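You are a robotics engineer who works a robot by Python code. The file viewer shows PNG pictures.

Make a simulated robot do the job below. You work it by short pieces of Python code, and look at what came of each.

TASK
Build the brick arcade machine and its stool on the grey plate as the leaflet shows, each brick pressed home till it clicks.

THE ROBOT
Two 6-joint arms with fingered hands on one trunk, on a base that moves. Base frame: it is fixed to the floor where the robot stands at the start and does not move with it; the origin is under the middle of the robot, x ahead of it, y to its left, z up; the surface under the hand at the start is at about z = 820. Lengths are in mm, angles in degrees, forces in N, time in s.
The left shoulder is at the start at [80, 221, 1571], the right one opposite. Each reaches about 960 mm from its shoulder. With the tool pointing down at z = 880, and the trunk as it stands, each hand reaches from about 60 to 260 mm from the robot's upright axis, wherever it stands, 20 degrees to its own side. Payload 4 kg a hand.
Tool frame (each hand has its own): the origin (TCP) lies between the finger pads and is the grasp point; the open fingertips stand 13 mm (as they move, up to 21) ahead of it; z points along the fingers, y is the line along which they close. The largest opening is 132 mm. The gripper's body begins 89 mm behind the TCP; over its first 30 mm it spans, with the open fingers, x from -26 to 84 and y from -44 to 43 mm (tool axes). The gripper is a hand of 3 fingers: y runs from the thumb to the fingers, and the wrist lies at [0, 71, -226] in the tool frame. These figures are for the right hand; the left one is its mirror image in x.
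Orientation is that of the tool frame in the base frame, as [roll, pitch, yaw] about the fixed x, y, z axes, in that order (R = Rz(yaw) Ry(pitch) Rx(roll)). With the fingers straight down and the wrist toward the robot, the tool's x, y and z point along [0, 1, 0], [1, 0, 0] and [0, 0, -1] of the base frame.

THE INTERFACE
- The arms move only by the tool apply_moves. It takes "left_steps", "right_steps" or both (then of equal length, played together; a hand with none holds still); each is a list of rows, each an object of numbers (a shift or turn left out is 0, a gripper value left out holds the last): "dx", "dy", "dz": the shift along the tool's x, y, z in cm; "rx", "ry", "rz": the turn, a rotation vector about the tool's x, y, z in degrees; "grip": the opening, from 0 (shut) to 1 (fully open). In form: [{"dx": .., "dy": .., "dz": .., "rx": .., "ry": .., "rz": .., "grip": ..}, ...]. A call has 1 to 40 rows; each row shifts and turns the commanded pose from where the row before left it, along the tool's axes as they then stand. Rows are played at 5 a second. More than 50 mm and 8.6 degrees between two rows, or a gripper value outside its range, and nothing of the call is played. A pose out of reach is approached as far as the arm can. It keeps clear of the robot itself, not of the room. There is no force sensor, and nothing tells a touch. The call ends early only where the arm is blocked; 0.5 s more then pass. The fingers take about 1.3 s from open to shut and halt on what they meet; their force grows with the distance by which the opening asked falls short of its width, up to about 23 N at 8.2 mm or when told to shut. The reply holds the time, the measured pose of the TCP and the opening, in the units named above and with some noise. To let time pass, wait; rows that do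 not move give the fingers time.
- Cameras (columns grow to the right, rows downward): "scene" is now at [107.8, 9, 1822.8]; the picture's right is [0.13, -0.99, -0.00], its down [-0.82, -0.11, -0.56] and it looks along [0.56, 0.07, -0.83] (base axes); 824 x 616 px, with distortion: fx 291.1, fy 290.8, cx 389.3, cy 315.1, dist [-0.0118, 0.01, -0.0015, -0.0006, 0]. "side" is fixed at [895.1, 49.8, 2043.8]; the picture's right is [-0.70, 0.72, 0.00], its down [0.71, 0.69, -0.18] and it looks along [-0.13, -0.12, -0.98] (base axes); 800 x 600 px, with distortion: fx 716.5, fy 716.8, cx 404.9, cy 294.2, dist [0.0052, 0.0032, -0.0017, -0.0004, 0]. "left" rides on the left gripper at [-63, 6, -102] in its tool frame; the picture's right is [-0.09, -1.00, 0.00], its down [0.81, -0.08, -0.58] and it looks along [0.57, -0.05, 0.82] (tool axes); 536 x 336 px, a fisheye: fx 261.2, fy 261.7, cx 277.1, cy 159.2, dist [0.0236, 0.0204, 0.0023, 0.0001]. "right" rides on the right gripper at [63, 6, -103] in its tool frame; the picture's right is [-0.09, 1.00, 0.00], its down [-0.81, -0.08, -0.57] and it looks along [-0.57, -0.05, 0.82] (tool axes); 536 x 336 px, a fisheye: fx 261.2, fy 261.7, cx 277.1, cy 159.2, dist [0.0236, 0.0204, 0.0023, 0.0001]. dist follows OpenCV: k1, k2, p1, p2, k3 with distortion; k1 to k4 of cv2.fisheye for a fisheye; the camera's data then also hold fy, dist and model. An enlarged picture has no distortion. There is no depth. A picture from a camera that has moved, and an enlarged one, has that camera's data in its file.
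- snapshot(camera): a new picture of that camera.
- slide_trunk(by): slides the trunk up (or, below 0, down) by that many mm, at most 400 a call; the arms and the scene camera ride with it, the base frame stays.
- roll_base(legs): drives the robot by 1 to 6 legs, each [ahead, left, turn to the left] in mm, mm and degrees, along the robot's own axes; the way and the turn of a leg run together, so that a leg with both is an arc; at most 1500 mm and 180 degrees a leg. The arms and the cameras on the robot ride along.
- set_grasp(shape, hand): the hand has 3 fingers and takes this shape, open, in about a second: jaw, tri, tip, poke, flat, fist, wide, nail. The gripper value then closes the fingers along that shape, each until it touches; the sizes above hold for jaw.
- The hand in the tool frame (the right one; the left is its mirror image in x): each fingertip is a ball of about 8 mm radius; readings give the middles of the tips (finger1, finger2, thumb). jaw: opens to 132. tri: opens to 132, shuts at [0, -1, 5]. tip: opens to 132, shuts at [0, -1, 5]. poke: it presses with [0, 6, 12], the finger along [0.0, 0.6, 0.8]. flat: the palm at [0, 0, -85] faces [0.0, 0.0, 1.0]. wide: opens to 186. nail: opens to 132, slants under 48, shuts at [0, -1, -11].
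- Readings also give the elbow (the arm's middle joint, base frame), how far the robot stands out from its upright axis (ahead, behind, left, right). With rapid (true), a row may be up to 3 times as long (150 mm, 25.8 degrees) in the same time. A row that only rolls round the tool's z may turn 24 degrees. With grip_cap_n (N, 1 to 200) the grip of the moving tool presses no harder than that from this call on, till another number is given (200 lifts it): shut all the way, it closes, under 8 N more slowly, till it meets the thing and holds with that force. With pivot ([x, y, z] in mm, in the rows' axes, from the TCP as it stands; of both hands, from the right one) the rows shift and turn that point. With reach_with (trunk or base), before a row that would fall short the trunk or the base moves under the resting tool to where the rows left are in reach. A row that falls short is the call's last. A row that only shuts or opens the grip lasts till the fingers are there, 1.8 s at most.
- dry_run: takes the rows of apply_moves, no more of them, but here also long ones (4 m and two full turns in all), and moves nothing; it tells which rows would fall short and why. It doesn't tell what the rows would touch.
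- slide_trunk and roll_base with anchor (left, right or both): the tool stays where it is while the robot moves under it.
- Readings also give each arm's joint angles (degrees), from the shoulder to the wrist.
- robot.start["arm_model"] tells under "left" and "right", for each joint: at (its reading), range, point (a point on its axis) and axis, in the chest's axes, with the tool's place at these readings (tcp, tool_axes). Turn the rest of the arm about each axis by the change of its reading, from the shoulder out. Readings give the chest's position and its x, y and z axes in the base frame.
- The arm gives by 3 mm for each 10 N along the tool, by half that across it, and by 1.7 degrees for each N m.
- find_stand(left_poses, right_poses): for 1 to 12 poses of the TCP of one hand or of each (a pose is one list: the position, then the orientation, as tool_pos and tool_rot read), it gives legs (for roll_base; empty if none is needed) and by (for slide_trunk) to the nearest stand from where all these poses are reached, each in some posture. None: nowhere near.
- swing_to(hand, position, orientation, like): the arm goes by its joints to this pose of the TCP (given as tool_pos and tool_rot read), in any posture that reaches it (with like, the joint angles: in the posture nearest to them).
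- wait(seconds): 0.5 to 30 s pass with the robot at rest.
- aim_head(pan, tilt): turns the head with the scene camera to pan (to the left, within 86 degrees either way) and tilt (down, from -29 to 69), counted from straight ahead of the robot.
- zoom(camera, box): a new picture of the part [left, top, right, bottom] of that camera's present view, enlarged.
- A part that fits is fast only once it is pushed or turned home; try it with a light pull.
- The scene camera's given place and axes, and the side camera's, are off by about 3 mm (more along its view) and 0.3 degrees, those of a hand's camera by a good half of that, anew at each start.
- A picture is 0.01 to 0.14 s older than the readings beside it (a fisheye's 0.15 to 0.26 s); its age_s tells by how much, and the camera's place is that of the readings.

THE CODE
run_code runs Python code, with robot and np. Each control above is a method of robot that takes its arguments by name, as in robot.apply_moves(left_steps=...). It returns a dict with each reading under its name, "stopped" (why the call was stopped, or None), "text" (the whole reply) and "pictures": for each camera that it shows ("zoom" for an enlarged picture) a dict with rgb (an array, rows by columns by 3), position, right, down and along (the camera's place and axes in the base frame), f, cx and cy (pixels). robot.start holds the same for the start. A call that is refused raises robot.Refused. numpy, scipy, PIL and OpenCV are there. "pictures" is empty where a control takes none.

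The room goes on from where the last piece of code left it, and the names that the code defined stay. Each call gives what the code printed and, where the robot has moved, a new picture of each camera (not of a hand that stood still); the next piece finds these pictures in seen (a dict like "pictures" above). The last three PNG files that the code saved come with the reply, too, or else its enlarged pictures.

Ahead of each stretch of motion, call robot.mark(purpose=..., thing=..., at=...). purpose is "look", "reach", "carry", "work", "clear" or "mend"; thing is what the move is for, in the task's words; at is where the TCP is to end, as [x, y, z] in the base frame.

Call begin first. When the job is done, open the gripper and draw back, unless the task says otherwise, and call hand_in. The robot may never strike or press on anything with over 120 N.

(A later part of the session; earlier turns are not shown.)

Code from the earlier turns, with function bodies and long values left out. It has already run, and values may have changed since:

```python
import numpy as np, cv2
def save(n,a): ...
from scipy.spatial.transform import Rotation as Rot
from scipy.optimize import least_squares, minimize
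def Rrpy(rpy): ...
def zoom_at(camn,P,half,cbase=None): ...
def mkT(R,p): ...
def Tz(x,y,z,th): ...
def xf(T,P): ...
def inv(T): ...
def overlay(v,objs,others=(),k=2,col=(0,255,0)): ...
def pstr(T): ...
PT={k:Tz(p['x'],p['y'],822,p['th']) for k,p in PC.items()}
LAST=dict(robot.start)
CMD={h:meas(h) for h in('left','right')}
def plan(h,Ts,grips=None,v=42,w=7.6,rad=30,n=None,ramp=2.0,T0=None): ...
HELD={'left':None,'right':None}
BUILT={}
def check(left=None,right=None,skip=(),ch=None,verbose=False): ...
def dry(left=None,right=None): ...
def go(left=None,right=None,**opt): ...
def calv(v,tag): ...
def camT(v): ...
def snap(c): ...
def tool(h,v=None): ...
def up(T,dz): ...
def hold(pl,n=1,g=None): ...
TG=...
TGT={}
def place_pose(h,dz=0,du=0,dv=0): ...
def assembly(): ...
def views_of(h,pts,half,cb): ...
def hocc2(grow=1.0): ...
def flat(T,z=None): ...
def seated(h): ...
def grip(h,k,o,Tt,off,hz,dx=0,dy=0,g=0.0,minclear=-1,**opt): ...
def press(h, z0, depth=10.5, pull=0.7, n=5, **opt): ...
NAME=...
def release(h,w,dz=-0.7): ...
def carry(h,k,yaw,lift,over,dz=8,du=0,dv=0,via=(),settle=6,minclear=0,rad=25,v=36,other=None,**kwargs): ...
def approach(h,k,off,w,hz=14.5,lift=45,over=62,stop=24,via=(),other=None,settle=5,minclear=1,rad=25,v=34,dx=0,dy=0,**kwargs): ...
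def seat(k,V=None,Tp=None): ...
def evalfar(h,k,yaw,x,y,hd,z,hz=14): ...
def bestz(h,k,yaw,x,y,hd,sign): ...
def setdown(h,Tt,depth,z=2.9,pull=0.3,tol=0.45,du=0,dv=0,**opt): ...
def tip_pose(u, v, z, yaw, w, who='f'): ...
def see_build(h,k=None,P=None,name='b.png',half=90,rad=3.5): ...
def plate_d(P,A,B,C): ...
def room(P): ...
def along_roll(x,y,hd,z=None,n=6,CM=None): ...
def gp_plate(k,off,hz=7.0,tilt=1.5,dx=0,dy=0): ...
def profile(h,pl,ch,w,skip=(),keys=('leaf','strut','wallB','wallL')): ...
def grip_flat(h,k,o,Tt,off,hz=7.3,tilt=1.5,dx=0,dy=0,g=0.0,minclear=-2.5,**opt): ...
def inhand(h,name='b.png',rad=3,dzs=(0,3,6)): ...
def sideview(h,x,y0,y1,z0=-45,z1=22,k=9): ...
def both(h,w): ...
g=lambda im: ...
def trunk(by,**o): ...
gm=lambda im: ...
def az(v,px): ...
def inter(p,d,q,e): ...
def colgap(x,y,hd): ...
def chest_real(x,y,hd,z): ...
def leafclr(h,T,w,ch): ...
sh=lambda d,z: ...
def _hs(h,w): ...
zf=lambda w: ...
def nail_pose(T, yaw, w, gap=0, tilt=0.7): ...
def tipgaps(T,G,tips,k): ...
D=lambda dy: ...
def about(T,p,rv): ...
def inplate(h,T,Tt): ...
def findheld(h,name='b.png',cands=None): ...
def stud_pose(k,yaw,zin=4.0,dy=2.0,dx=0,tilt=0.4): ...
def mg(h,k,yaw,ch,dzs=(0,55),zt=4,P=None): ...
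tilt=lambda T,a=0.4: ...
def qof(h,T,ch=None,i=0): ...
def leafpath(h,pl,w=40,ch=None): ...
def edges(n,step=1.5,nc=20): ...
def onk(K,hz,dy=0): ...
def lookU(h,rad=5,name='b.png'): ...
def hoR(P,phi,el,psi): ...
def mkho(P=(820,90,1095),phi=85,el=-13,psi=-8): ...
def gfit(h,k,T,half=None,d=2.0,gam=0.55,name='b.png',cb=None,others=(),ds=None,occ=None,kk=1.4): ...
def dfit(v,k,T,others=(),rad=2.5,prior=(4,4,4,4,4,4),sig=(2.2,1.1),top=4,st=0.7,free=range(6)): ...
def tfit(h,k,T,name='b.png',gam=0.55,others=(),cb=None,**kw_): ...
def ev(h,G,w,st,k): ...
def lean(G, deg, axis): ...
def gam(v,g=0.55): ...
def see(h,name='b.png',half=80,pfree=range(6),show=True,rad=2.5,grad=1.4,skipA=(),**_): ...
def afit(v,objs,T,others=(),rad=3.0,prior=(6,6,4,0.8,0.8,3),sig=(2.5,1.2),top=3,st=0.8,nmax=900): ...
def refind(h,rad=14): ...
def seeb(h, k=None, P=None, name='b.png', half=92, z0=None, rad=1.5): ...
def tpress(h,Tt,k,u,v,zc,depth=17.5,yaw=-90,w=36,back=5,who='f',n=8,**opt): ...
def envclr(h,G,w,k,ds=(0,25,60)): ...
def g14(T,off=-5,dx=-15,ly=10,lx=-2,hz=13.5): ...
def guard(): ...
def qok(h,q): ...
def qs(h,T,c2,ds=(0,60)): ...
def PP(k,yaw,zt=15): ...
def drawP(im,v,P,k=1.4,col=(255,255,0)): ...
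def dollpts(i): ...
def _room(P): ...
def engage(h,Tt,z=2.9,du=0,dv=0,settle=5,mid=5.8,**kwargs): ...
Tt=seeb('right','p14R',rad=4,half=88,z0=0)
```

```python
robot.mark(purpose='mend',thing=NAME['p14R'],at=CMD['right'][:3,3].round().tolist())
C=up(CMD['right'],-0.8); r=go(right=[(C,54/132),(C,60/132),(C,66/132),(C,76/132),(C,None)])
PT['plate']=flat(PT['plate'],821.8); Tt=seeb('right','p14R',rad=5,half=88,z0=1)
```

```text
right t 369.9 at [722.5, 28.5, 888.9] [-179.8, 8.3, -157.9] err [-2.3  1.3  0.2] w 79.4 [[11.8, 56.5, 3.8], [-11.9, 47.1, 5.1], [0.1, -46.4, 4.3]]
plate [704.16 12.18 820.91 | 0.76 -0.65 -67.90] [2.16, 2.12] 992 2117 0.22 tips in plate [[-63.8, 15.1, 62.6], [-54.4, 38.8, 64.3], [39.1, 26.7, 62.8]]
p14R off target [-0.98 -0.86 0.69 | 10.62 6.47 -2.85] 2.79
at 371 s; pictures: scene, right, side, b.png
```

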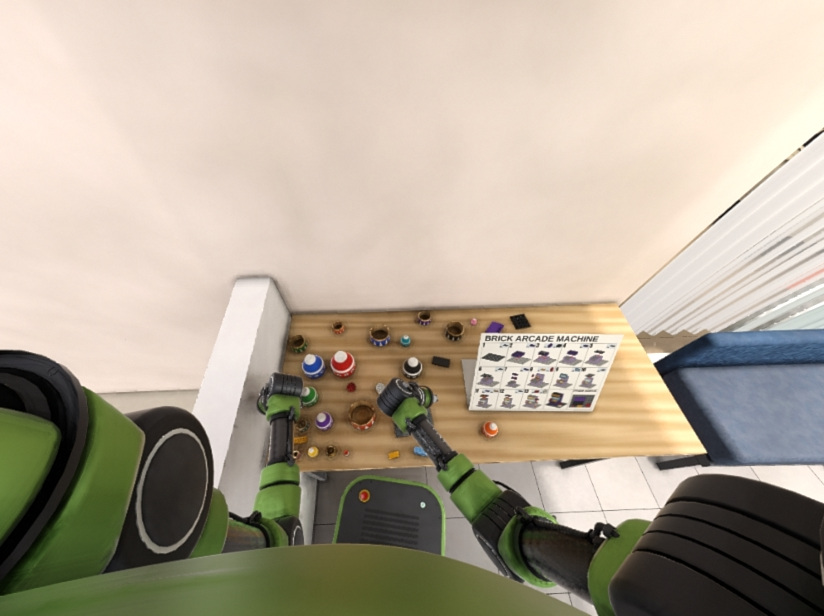

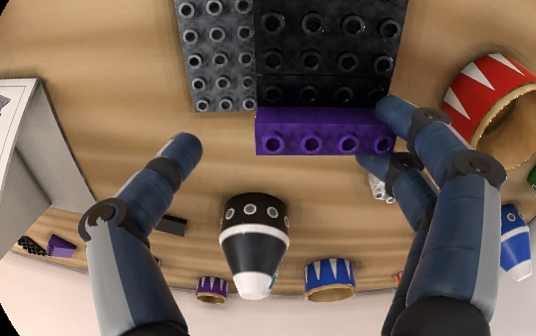

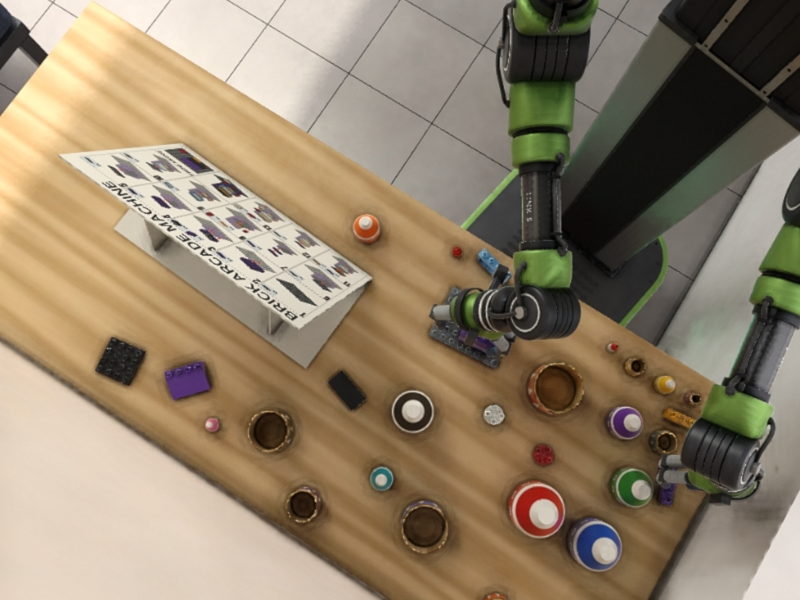

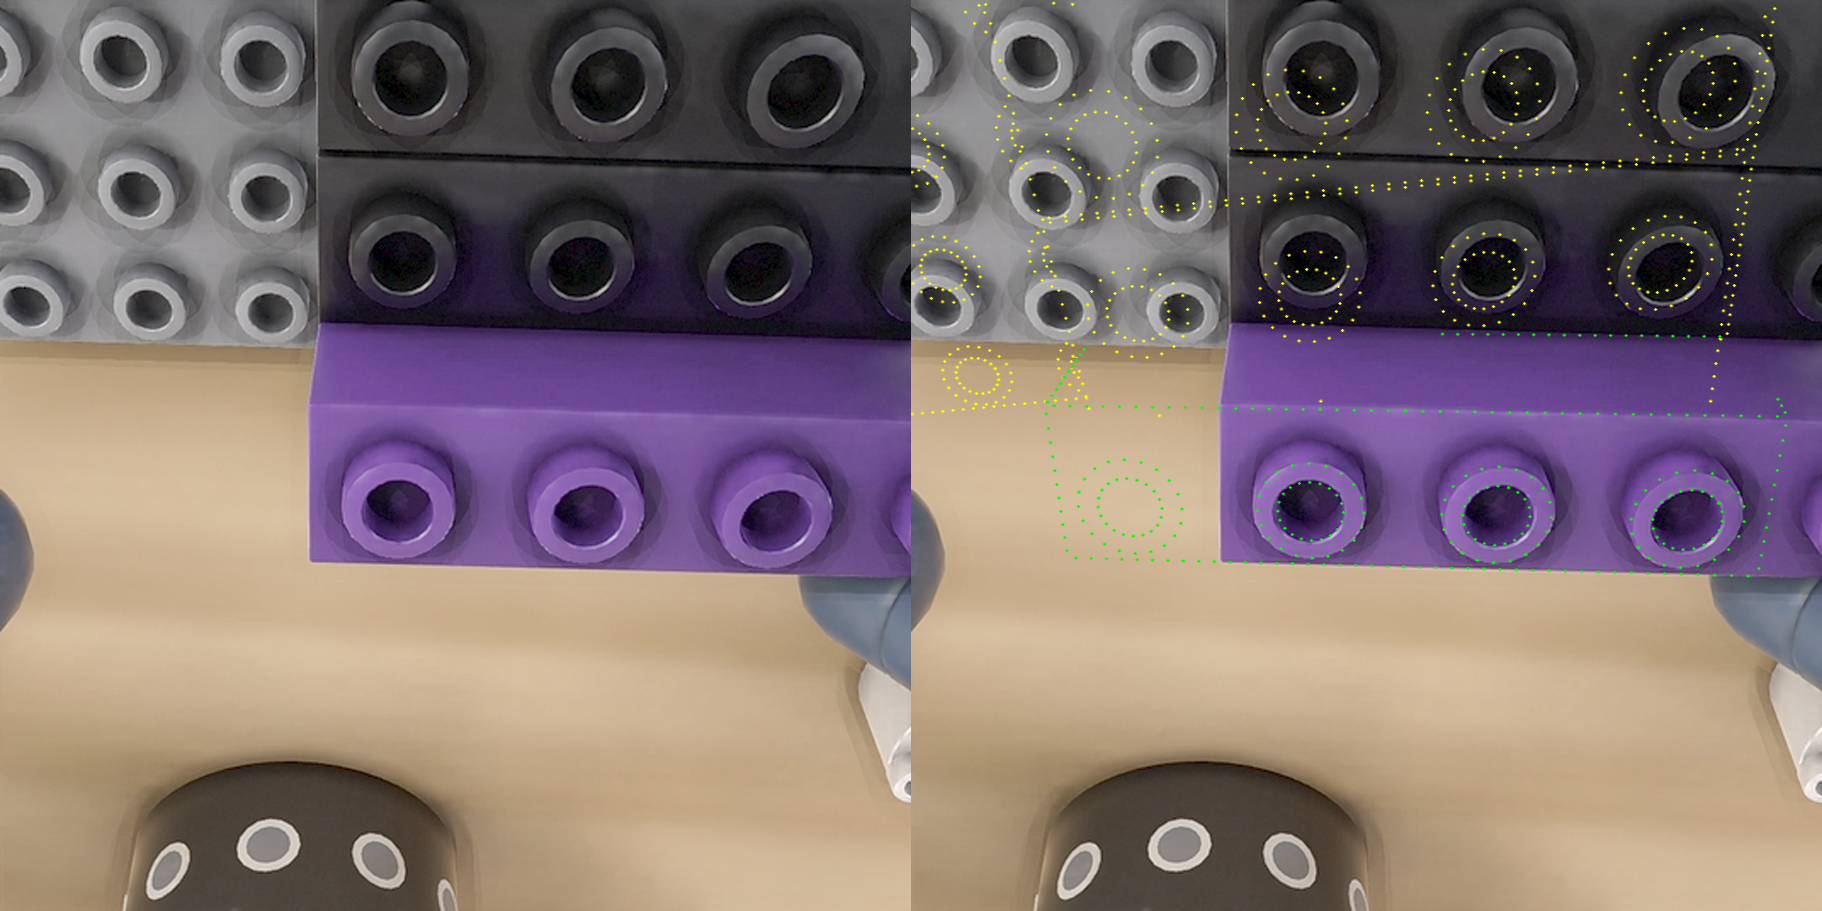

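```python
cb=snap('right'); Tt=tool('right',cb); v=gam(views_of('right',[xf(Tz(700,25,822,-60),[0,0,30])],150,cb)[0],0.7); Aq=[(n,T) for n,T in assembly() if n!='p14R']; best=None
for th in(-58,-61,-64):
    T0_=Tz(*xf(Tz(707.4,10.4,821.8,-67.7),[-16-17,23,0])[:3],th)@Tz(16,-24,0,0)
    T,s=afit(v,Aq,T0_,[('p14R',T0_@BUILT['p14R'])],rad=6,st=1.0,prior=(30,30,4,1.5,1.5,6),top=2); print(th,pstr(T),s)
    if best is None or s[0]>best[1]: best=(T,s[0])
PT['plate']=best[0]; Tt=seeb('right','p14R',rad=1,half=105,z0=1); print(LAST['right_fingertips'],pstr(inv(PT['plate'])@Tt))
T_=PT['plate']@Tz(*TG['p14R'][:3],0)@seeb.E; print('tips in brick',inplate('right',T_,Tt).tolist())
```

```text
-58 [701.58 26.65 822.07 | -0.01 0.53 -60.27] [2.46, 2.39]
-61 [702.50 28.11 823.08 | 0.82 -0.26 -62.76] [2.49, 2.43]
-64 [701.70 31.35 821.81 | 0.98 -0.74 -63.50] [2.5, 2.49]
plate [702.39 30.54 821.43 | 0.63 0.31 -63.67] [2.49, 2.48] 1355 2454 0.29 tips in plate [[-46.3, 13.3, 61.1], [-35.2, 36.2, 63.1], [57.2, 17.3, 63.1]]
p14R off target [-0.23 -0.44 0.27 | -1.66 0.44 -0.50] 1.91
[[11.8, 56.5, 3.8], [-11.9, 47.1, 5.1], [0.1, -46.4, 4.3]] [10.83 20.25 66.95 | -179.49 7.70 -94.20]
tips in brick [[-30.0, -10.8, 9.1], [-19.1, 12.1, 11.8], [73.4, -6.0, 12.0]]
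at 371 s; pictures: b.png
```

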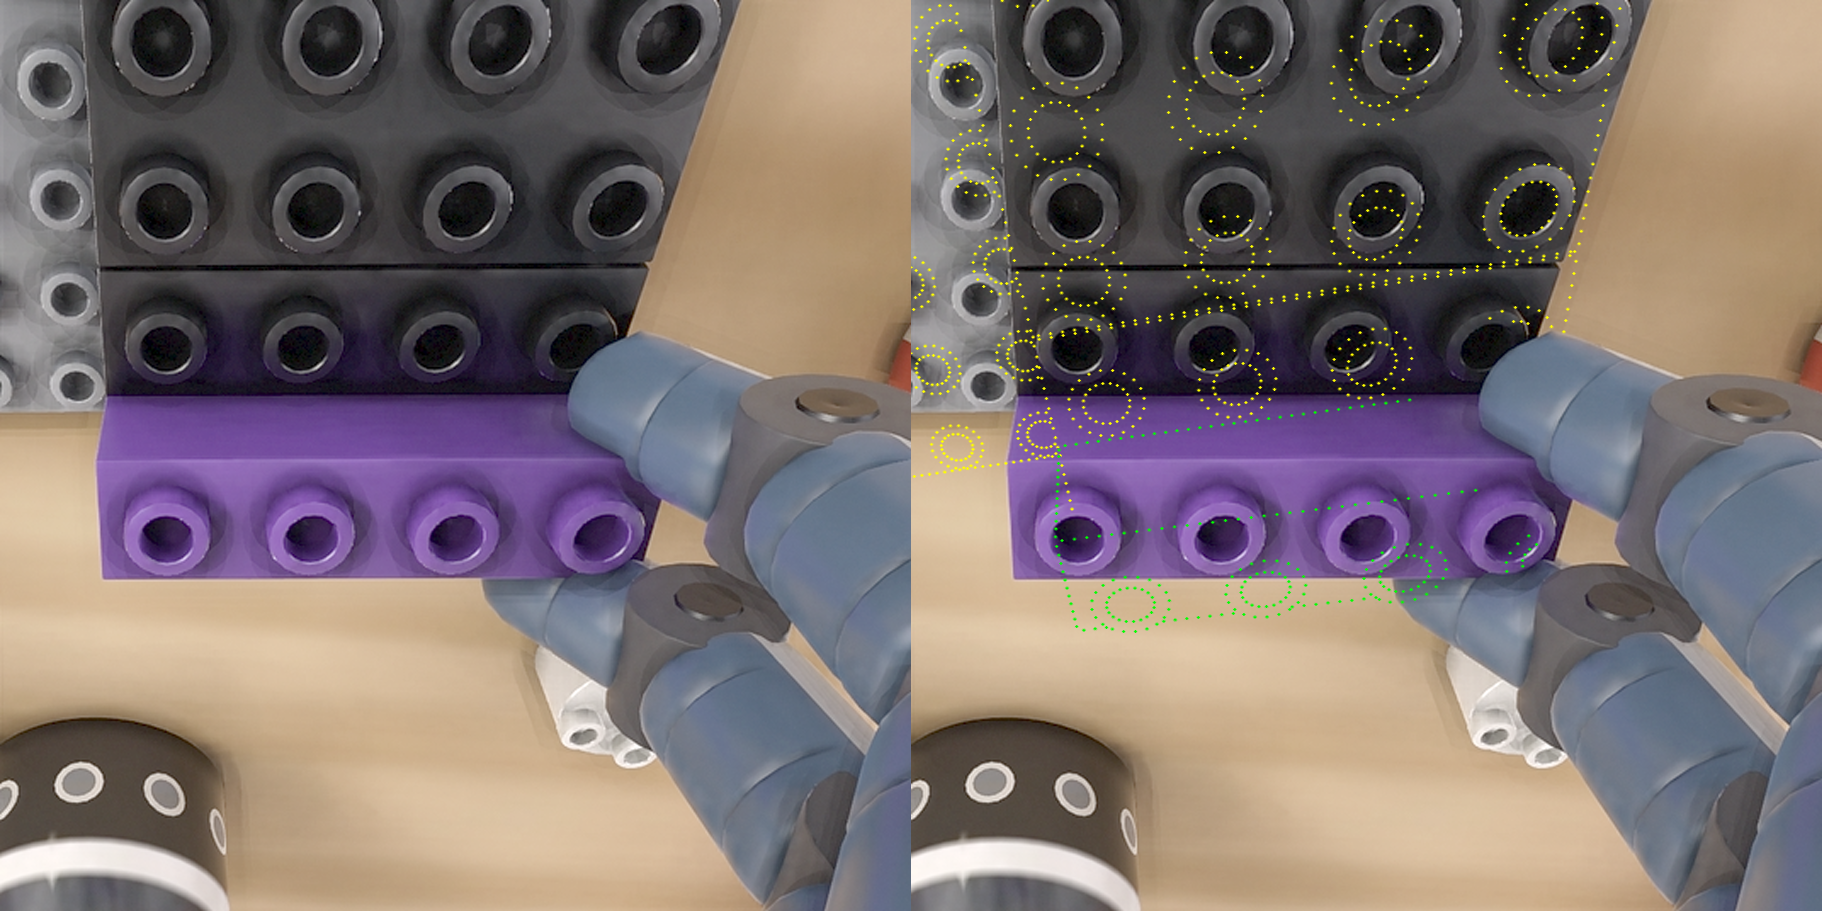

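```python
best=None
for th in(-72,-75):
    T0_=Tz(*xf(Tz(702.4,30.5,821.8,-63.7),[-40,8,0])[:3],th)@Tz(40,-8,0,0)
    T,s=afit(v,Aq,T0_,[('p14R',T0_@BUILT['p14R'])],rad=4,st=1.0,prior=(30,30,4,1.5,1.5,6),top=2); print(th,pstr(T),s)
    if best is None or s[0]>best[1]: best=(T,s[0])
PT['plate']=best[0]; BUILT['p14R']=Tz(-16,24.5,52.2,0)@mkT(Rrpy([8,0,0]),[0,0,0])@mkT(TGT['p14R'][:3,:3],[0,0,0]); Tt=seeb('right','p14R',rad=1,half=105,z0=0); print(pstr(inv(PT['plate'])@Tt))
T_=PT['plate']@Tz(*TG['p14R'][:3],0)@seeb.E@BUILT['p14R'].copy()@mkT(np.eye(3),-(inv(mkT(BUILT['p14R'][:3,:3],[0,0,0]))@np.r_[BUILT['p14R'][:3,3],1])[:3]); print(pstr(inv(PT['plate'])@T_),'tips in brick',inplate('right',T_,Tt).tolist())
```

```text
-72 [696.78 26.30 821.65 | 0.61 0.03 -73.39] [5.16, 5.16]
-75 [696.77 26.31 821.67 | 0.62 0.04 -73.39] [5.15, 5.15]
plate [696.49 26.30 821.83 | 0.26 0.08 -73.14] [5.21, 5.21] 2409 2424 0.18 tips in plate [[-49.8, 12.0, 61.0], [-42.6, 36.4, 63.0], [51.6, 33.0, 62.5]]
p14R off target [-0.13 0.46 1.38 | 2.41 0.63 -0.07] 5.23
[5.39 28.26 66.58 | -179.79 8.05 -84.78]
[-16.13 24.46 52.58 | 10.41 0.63 -0.07] tips in brick [[-33.8, -10.8, 10.1], [-26.6, 13.6, 7.8], [67.6, 10.4, 8.9]]
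at 371 s; pictures: b.png
```

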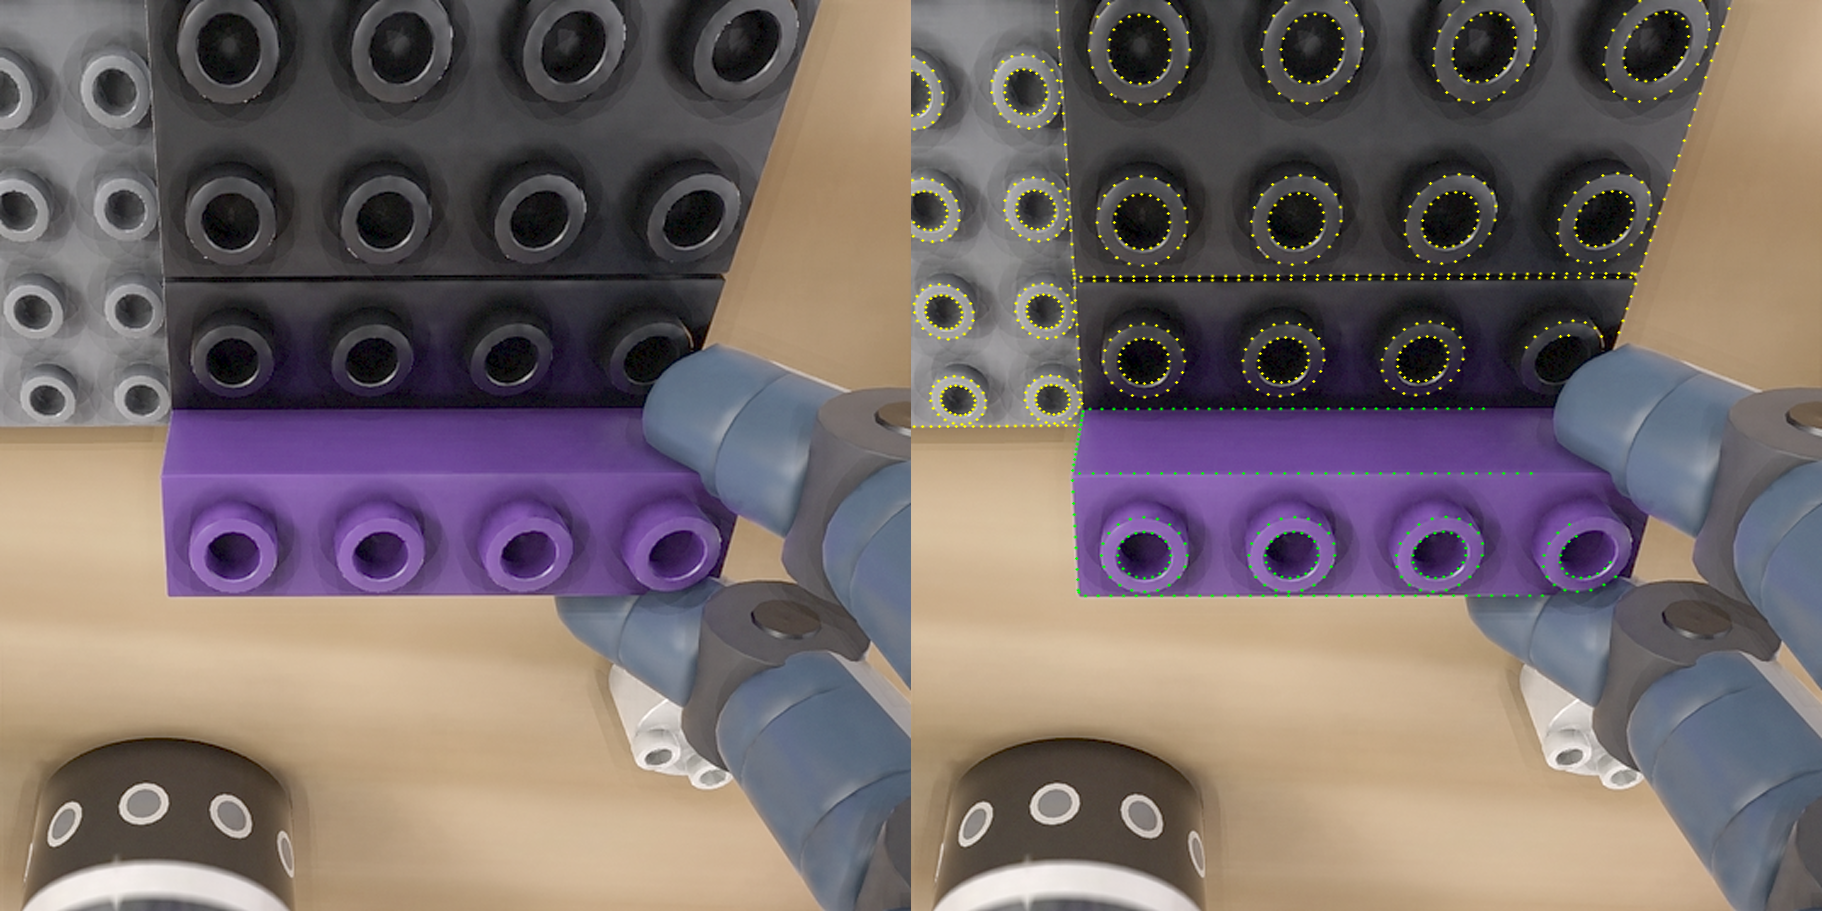

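```python
Tp=flat(PT['plate'],PT['plate'][2,3]); Tn=Tz(704,4,Tp[2,3],-67.6); CMD['right']=Tt; C=up(Tn@inv(Tp)@Tt,-0.6); print(pstr(C))
robot.mark(purpose='mend',thing='grey plate',at=C[:3,3].round().tolist())
pl=hold(plan('right',[C],v=5,w=1.5,ramp=1.5),8); pl[0]=(pl[0][0],76/132); print(check(right=pl,skip=('p14R','k24')))
r=go(right=pl,grip_cap_n=2); PT['plate']=Tn
def p14state(rad=4):
    Tt=seeb('right','p14R',rad=rad,half=105,z0=0); Rb=mkT(BUILT['p14R'][:3,:3],[0,0,0]); T_=PT['plate']@Tz(*TG['p14R'][:3],0)@seeb.E@Rb
    print(pstr(inv(PT['plate'])@T_),'tips in brick',inplate('right',T_,Tt).tolist()); return Tt,T_
Tt,T_=p14state()
```

```text
[731.94 9.58 887.93 | -179.85 8.31 -152.38]
{'right': {'n': 14, 'clear': (2.7, 'p24F', 'fing', 4), 'margin': (24, 0), 'jump': 1, 'q': [-39, -3, 84, -41, -86, -68]}, 'arms': 157}
right t 373.8 at [730.4, 9.0, 887.8] [-179.7, 8.0, -152.1] err [-1.5 -0.6 -0.1] w 77.8 [[12.1, 51.3, 4.6], [-12.2, 46.2, 5.7], [0.1, -46.4, 4.3]]
plate [708.66 2.04 822.38 | -0.03 -0.14 -62.61] [5.05, 5.05] 2507 2519 0.18 tips in plate [[-45.4, 12.4, 60.2], [-40.5, 36.6, 62.5], [52.2, 25.0, 62.3]]
p14R off target [-0.13 0.48 1.33 | 1.44 0.76 0.26] 5.21
[-16.13 24.48 52.53 | 9.44 0.76 0.26] tips in brick [[-29.4, -10.6, 9.1], [-24.4, 13.7, 7.5], [68.2, 2.0, 10.5]]
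at 374 s; pictures: scene, right, side, b.png
```

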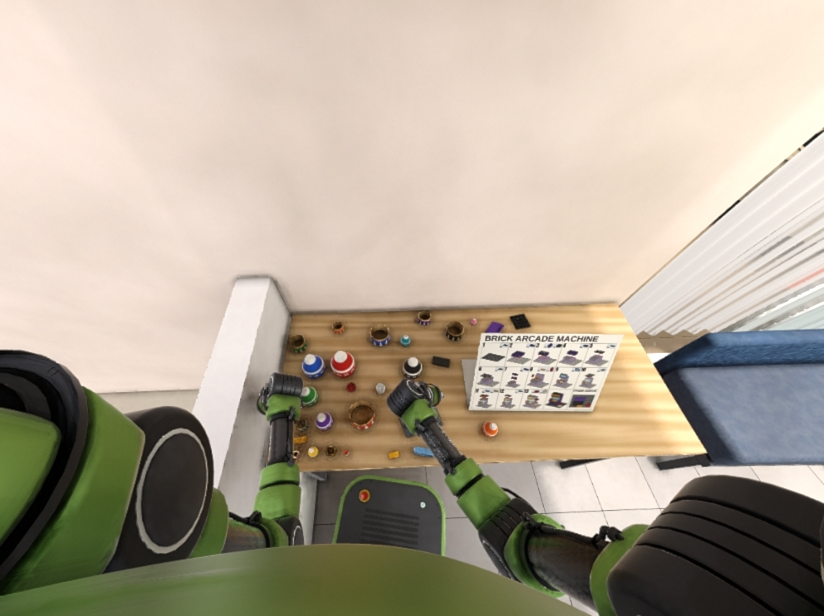

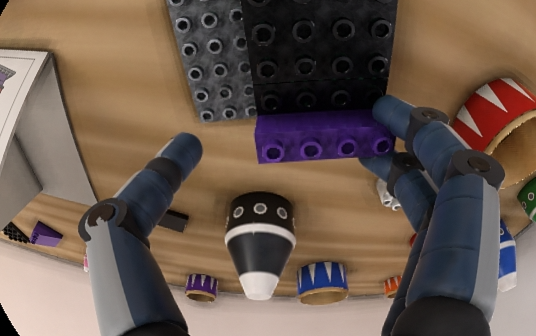

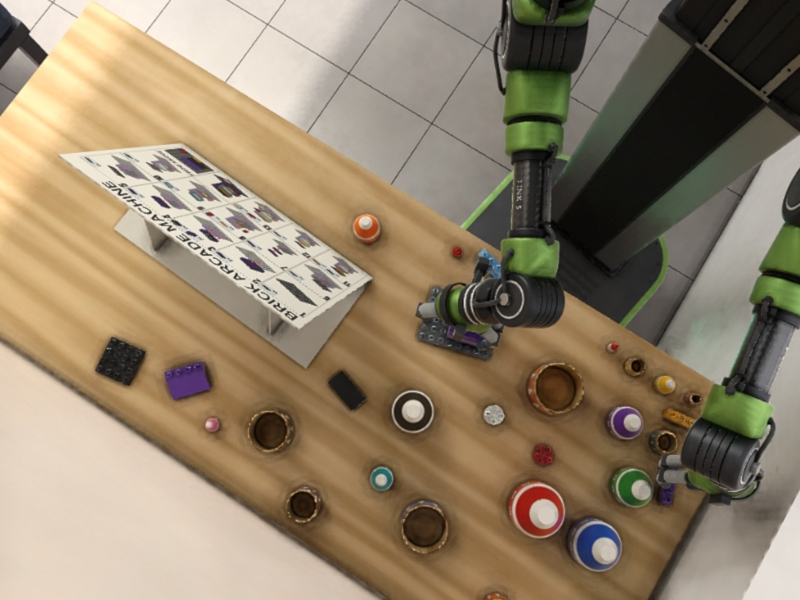

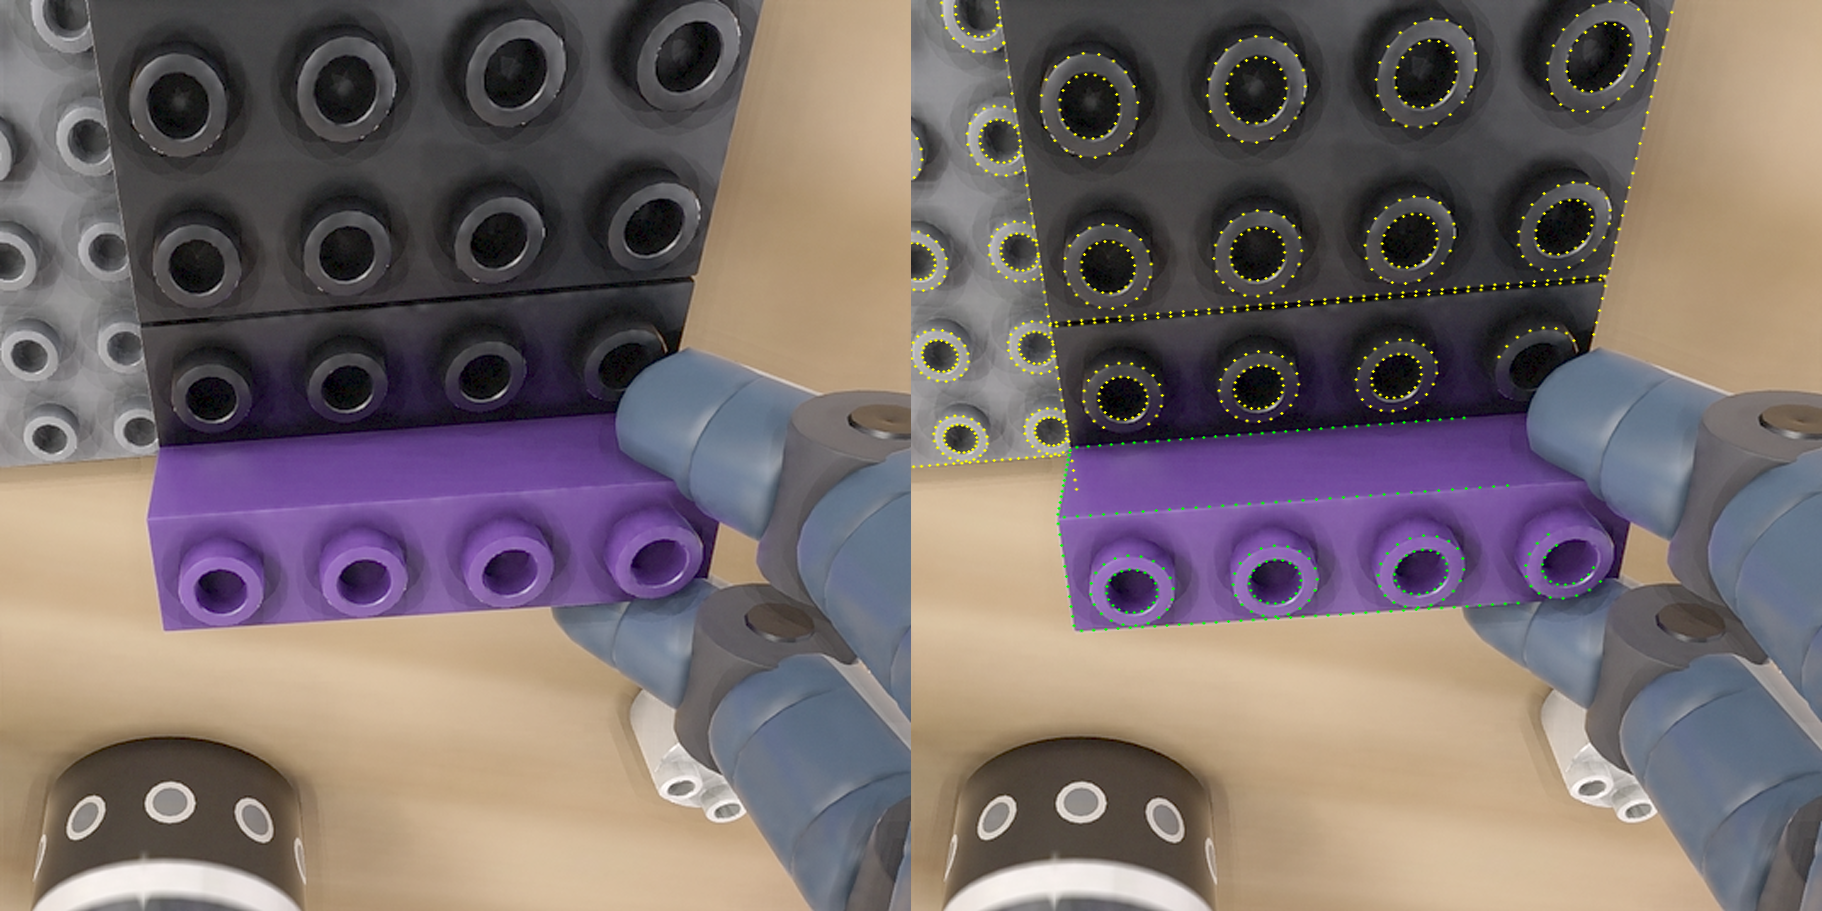

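```python
Tp=flat(PT['plate'],PT['plate'][2,3]); CMD['right']=Tt; H0=inv(Tp)@Tt; tips=np.array(LAST['right_fingertips']); pf=xf(H0,tips[:2].mean(0)); w0=76
def anch(pf1,pth,w0=76,H0=H0,pf=pf,tips=tips):
    # hand pose (world) and opening that put the fingers' middle at pf1 and the thumb at (u,z)=pth
    def mk(x):
        ph,dw=x; R=Rot.from_rotvec([0,np.radians(ph),0]).as_matrix(); H=mkT(R@H0[:3,:3],[0,0,0]); H[:3,3]=pf1-H[:3,:3]@(tips[:2].mean(0)+[0,dw/2,0]); return H
    s=least_squares(lambda x:xf(mk(x),tips[2]-[0,x[1]/2,0])[[0,2]]-pth,[20,0]); H=mk(s.x); return Tp@H,w0+s.x[1],s.x[0],xf(H,tips[2]-[0,s.x[1]/2,0])
print(pf); S1=[anch(pf,np.array([52.2,62.3])*(1-t)+np.array([48,21])*t+[4*np.sin(np.pi*t),0]) for t in np.linspace(0,1,9)[1:]]
for s in S1: print(pstr(s[0]),round(s[1],1),round(s[2],1),s[3].round(1))
pl=[(s[0],s[1]/132) for s in S1]; print(check(right=pl,skip=('p14R','k24','p24F','p24L','plate')),dry(right=pl),leafpath('right',pl)); save('b.png',np.zeros((8,8,3)))
```

```text
[-43.07955621  24.53208238  61.21467623]
[733.09 7.41 886.17 | 177.06 8.00 -152.55] 77.2 3.2 [53.2 25.  57.1]
[733.39 6.86 883.51 | 174.02 7.99 -152.97] 78.3 6.2 [54.  25.1 52. ]
[733.58 6.50 880.84 | 171.02 7.96 -153.39] 79.3 9.1 [54.3 25.1 46.8]
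[733.63 6.40 878.15 | 168.03 7.91 -153.80] 80.0 12.1 [54.1 25.1 41.6]
[733.55 6.57 875.46 | 164.99 7.84 -154.22] 80.3 15.1 [53.3 25.1 36.5]
[733.33 6.98 872.74 | 161.89 7.74 -154.64] 80.4 18.2 [51.9 25.1 31.3]
[733.01 7.60 870.01 | 158.71 7.61 -155.07] 80.4 21.3 [50.1 25.1 26.2]
[732.64 8.32 867.27 | 155.48 7.46 -155.49] 80.4 24.5 [48.  25.1 21. ]
{'right': {'n': 8, 'clear': (6.9, 'k34', 'fing', 6), 'margin': (31, 0), 'jump': 3, 'q': [-23, -4, 83, -16, -72, -85]}, 'arms': 191} ['every row is in reach'] ([91, 87, 83, 80, 78, 77, 76, 75], 31)
at 374 s; pictures: scene, side, b.png
```

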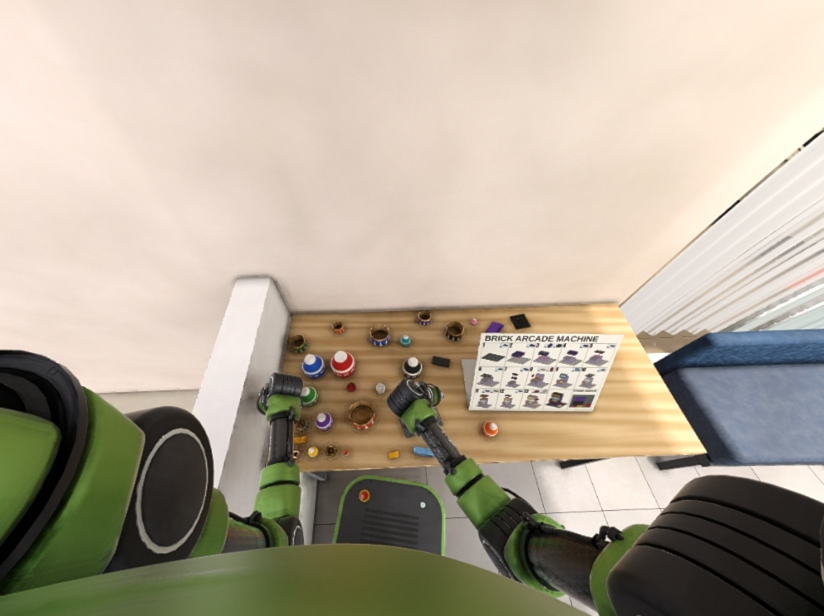

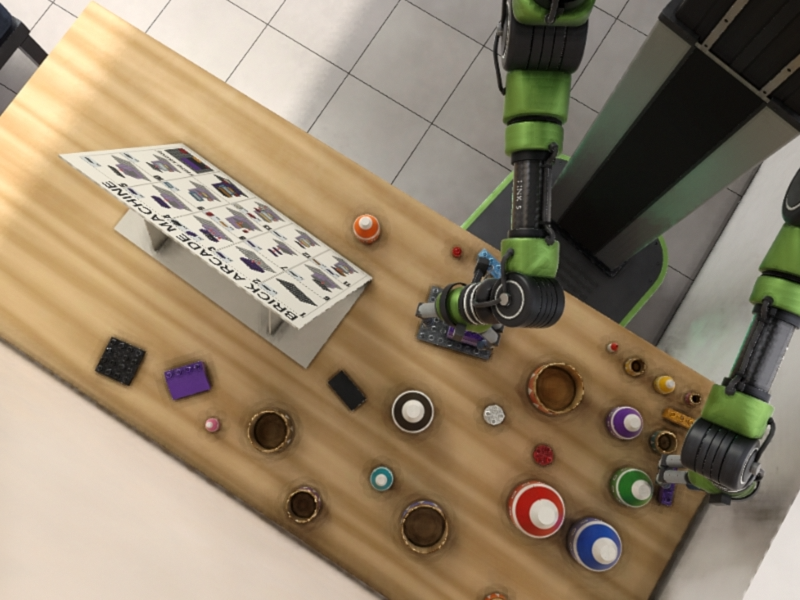

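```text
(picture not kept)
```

```python
wE=S1[-1][1]; pl=[]
for t in (1-np.cos(np.linspace(0,np.pi,11)[1:]))/2:
    R=Rot.from_rotvec([0,np.radians(S1[-1][2]*t),0]).as_matrix(); H=mkT(R@H0[:3,:3],[0,0,0]); H[:3,3]=pf-[0,0,0.6]-H[:3,:3]@(tips[:2].mean(0)+[0,(wE-76)/2,0]); pl.append((Tp@H,None))
pl[0]=(pl[0][0],wE/132)
robot.mark(purpose='mend',thing=NAME['p14R'],at=pl[-1][0][:3,3].round().tolist())
r=go(right=hold(pl,3),grip_cap_n=200); Tt,T_=p14state()
```

```text
right t 376.9 at [730.1, 9.0, 866.5] [155.5, 7.8, -155.7] err [-2.5  0.7 -0.2] w 82.7 [[12.0, 48.4, 5.6], [-12.1, 48.3, 5.9], [-0.3, -49.7, 5.4]]
plate [712.84 1.42 822.83 | 0.30 -0.71 -62.42] [1.81, 1.8] 1054 2274 0.19 tips in plate [[-44.6, 9.8, 56.4], [-43.2, 33.7, 59.1], [45.2, 22.2, 16.9]]
p14R off target [0.76 0.92 2.17 | -3.19 4.57 0.12] 2.06
[-15.24 24.92 53.37 | 4.81 4.57 0.12] tips in brick [[-29.5, -14.9, 1.9], [-28.3, 9.1, 2.8], [63.2, -5.5, -31.2]]
at 377 s; pictures: scene, right, side, b.png
```

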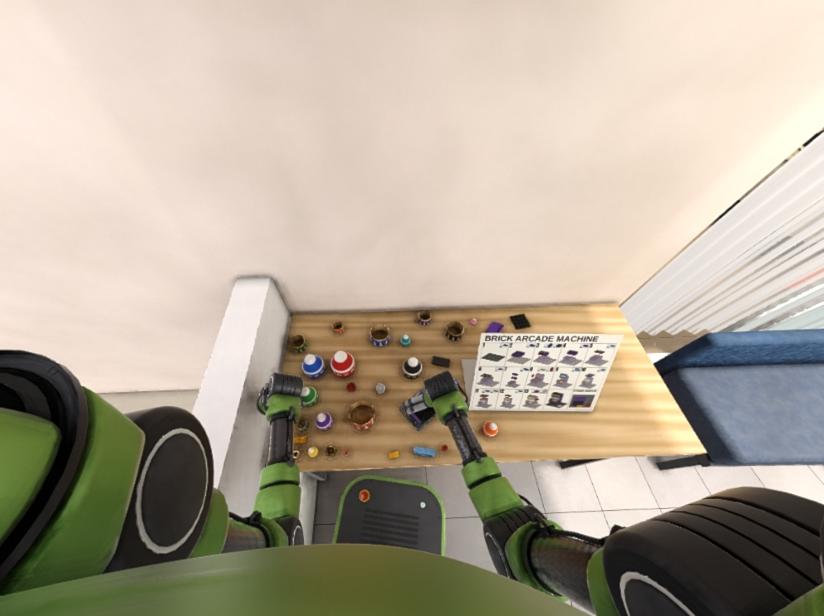

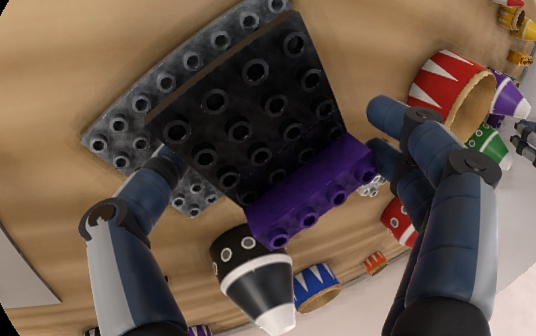

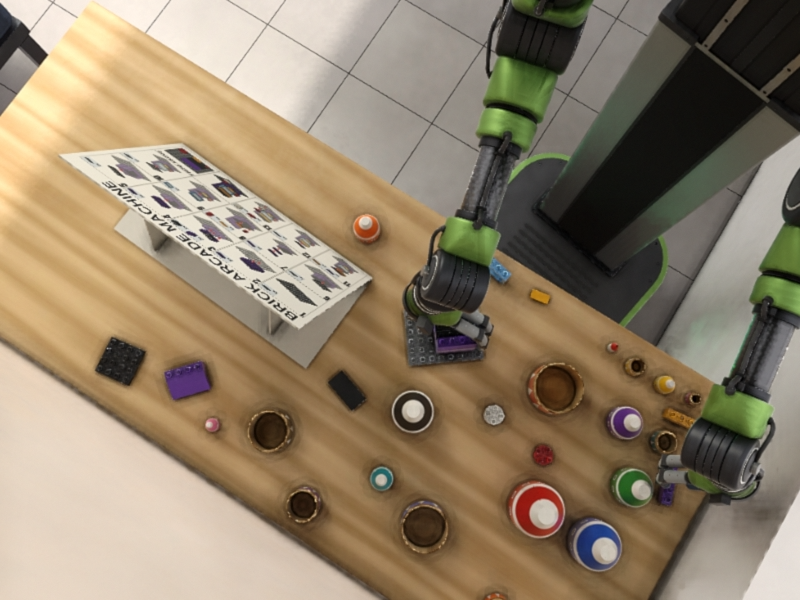

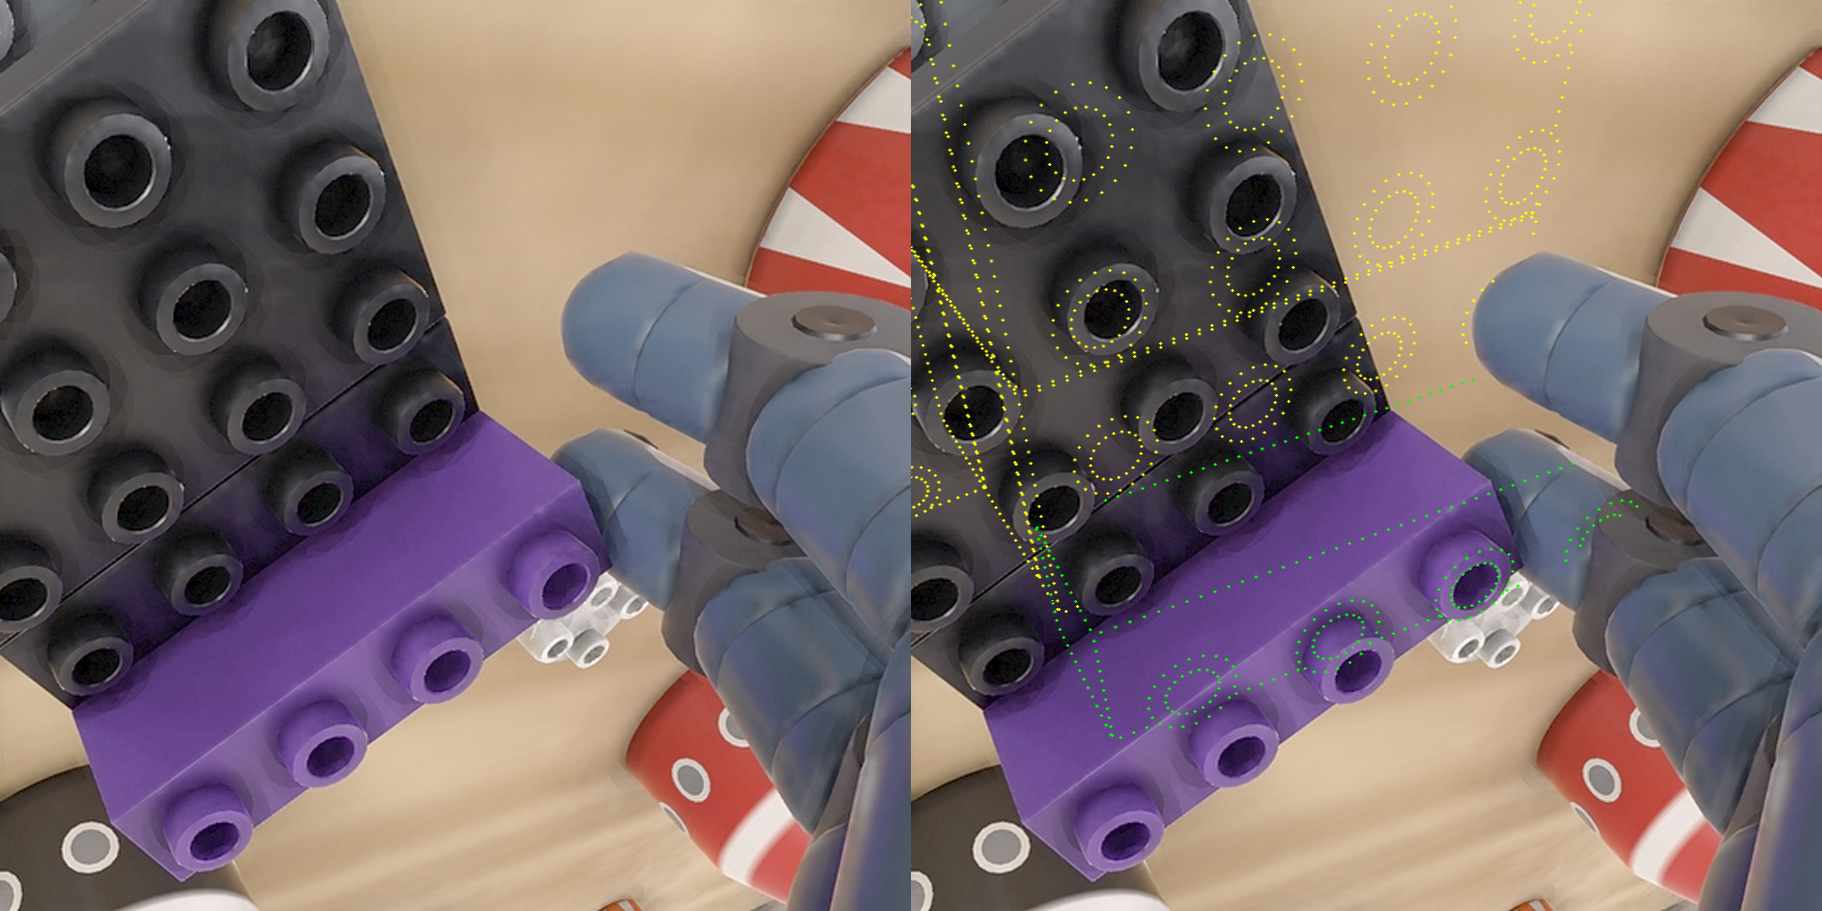

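```python
BUILT['p14R']=TGT['p14R']; a=snap('side'); vs=calv(zoom_at('side',np.array([715,0,830.]),75,a),'side'); vs['occ']=hocc2(); vs=gam(vs,0.7); best=None
for th in(-48,-44,-40,-36):
    T,s=afit(vs,assembly(),Tz(722,-8,822,th),rad=16,st=1.5,prior=(60,60,1,0.3,0.3,6),top=2); print(th,pstr(T),s)
    if best is None or s[0]>best[1]: best=(T,s[0])
save('a.png',overlay(vs,[(n,best[0]@T) for n,T in assembly()],k=1.2)); PT['plate']=flat(best[0])
Tt=seeb('right','p14R',rad=5,half=115,z0=0.5)
s0=calv(dict(robot.start['pictures']['side']),'side') if False else robot.start['pictures']['side']
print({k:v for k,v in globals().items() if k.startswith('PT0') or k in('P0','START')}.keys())
```

```text
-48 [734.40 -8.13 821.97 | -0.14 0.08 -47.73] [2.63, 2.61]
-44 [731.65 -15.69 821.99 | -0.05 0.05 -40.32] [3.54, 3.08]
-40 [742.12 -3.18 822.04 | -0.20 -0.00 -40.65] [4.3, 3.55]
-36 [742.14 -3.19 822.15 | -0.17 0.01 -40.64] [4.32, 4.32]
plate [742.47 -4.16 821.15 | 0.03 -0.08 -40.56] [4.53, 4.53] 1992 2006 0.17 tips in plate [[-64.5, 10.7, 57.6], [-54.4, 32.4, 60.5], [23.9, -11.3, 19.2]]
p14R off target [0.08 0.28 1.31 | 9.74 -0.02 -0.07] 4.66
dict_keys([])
at 377 s; pictures: a.png, b.png
```

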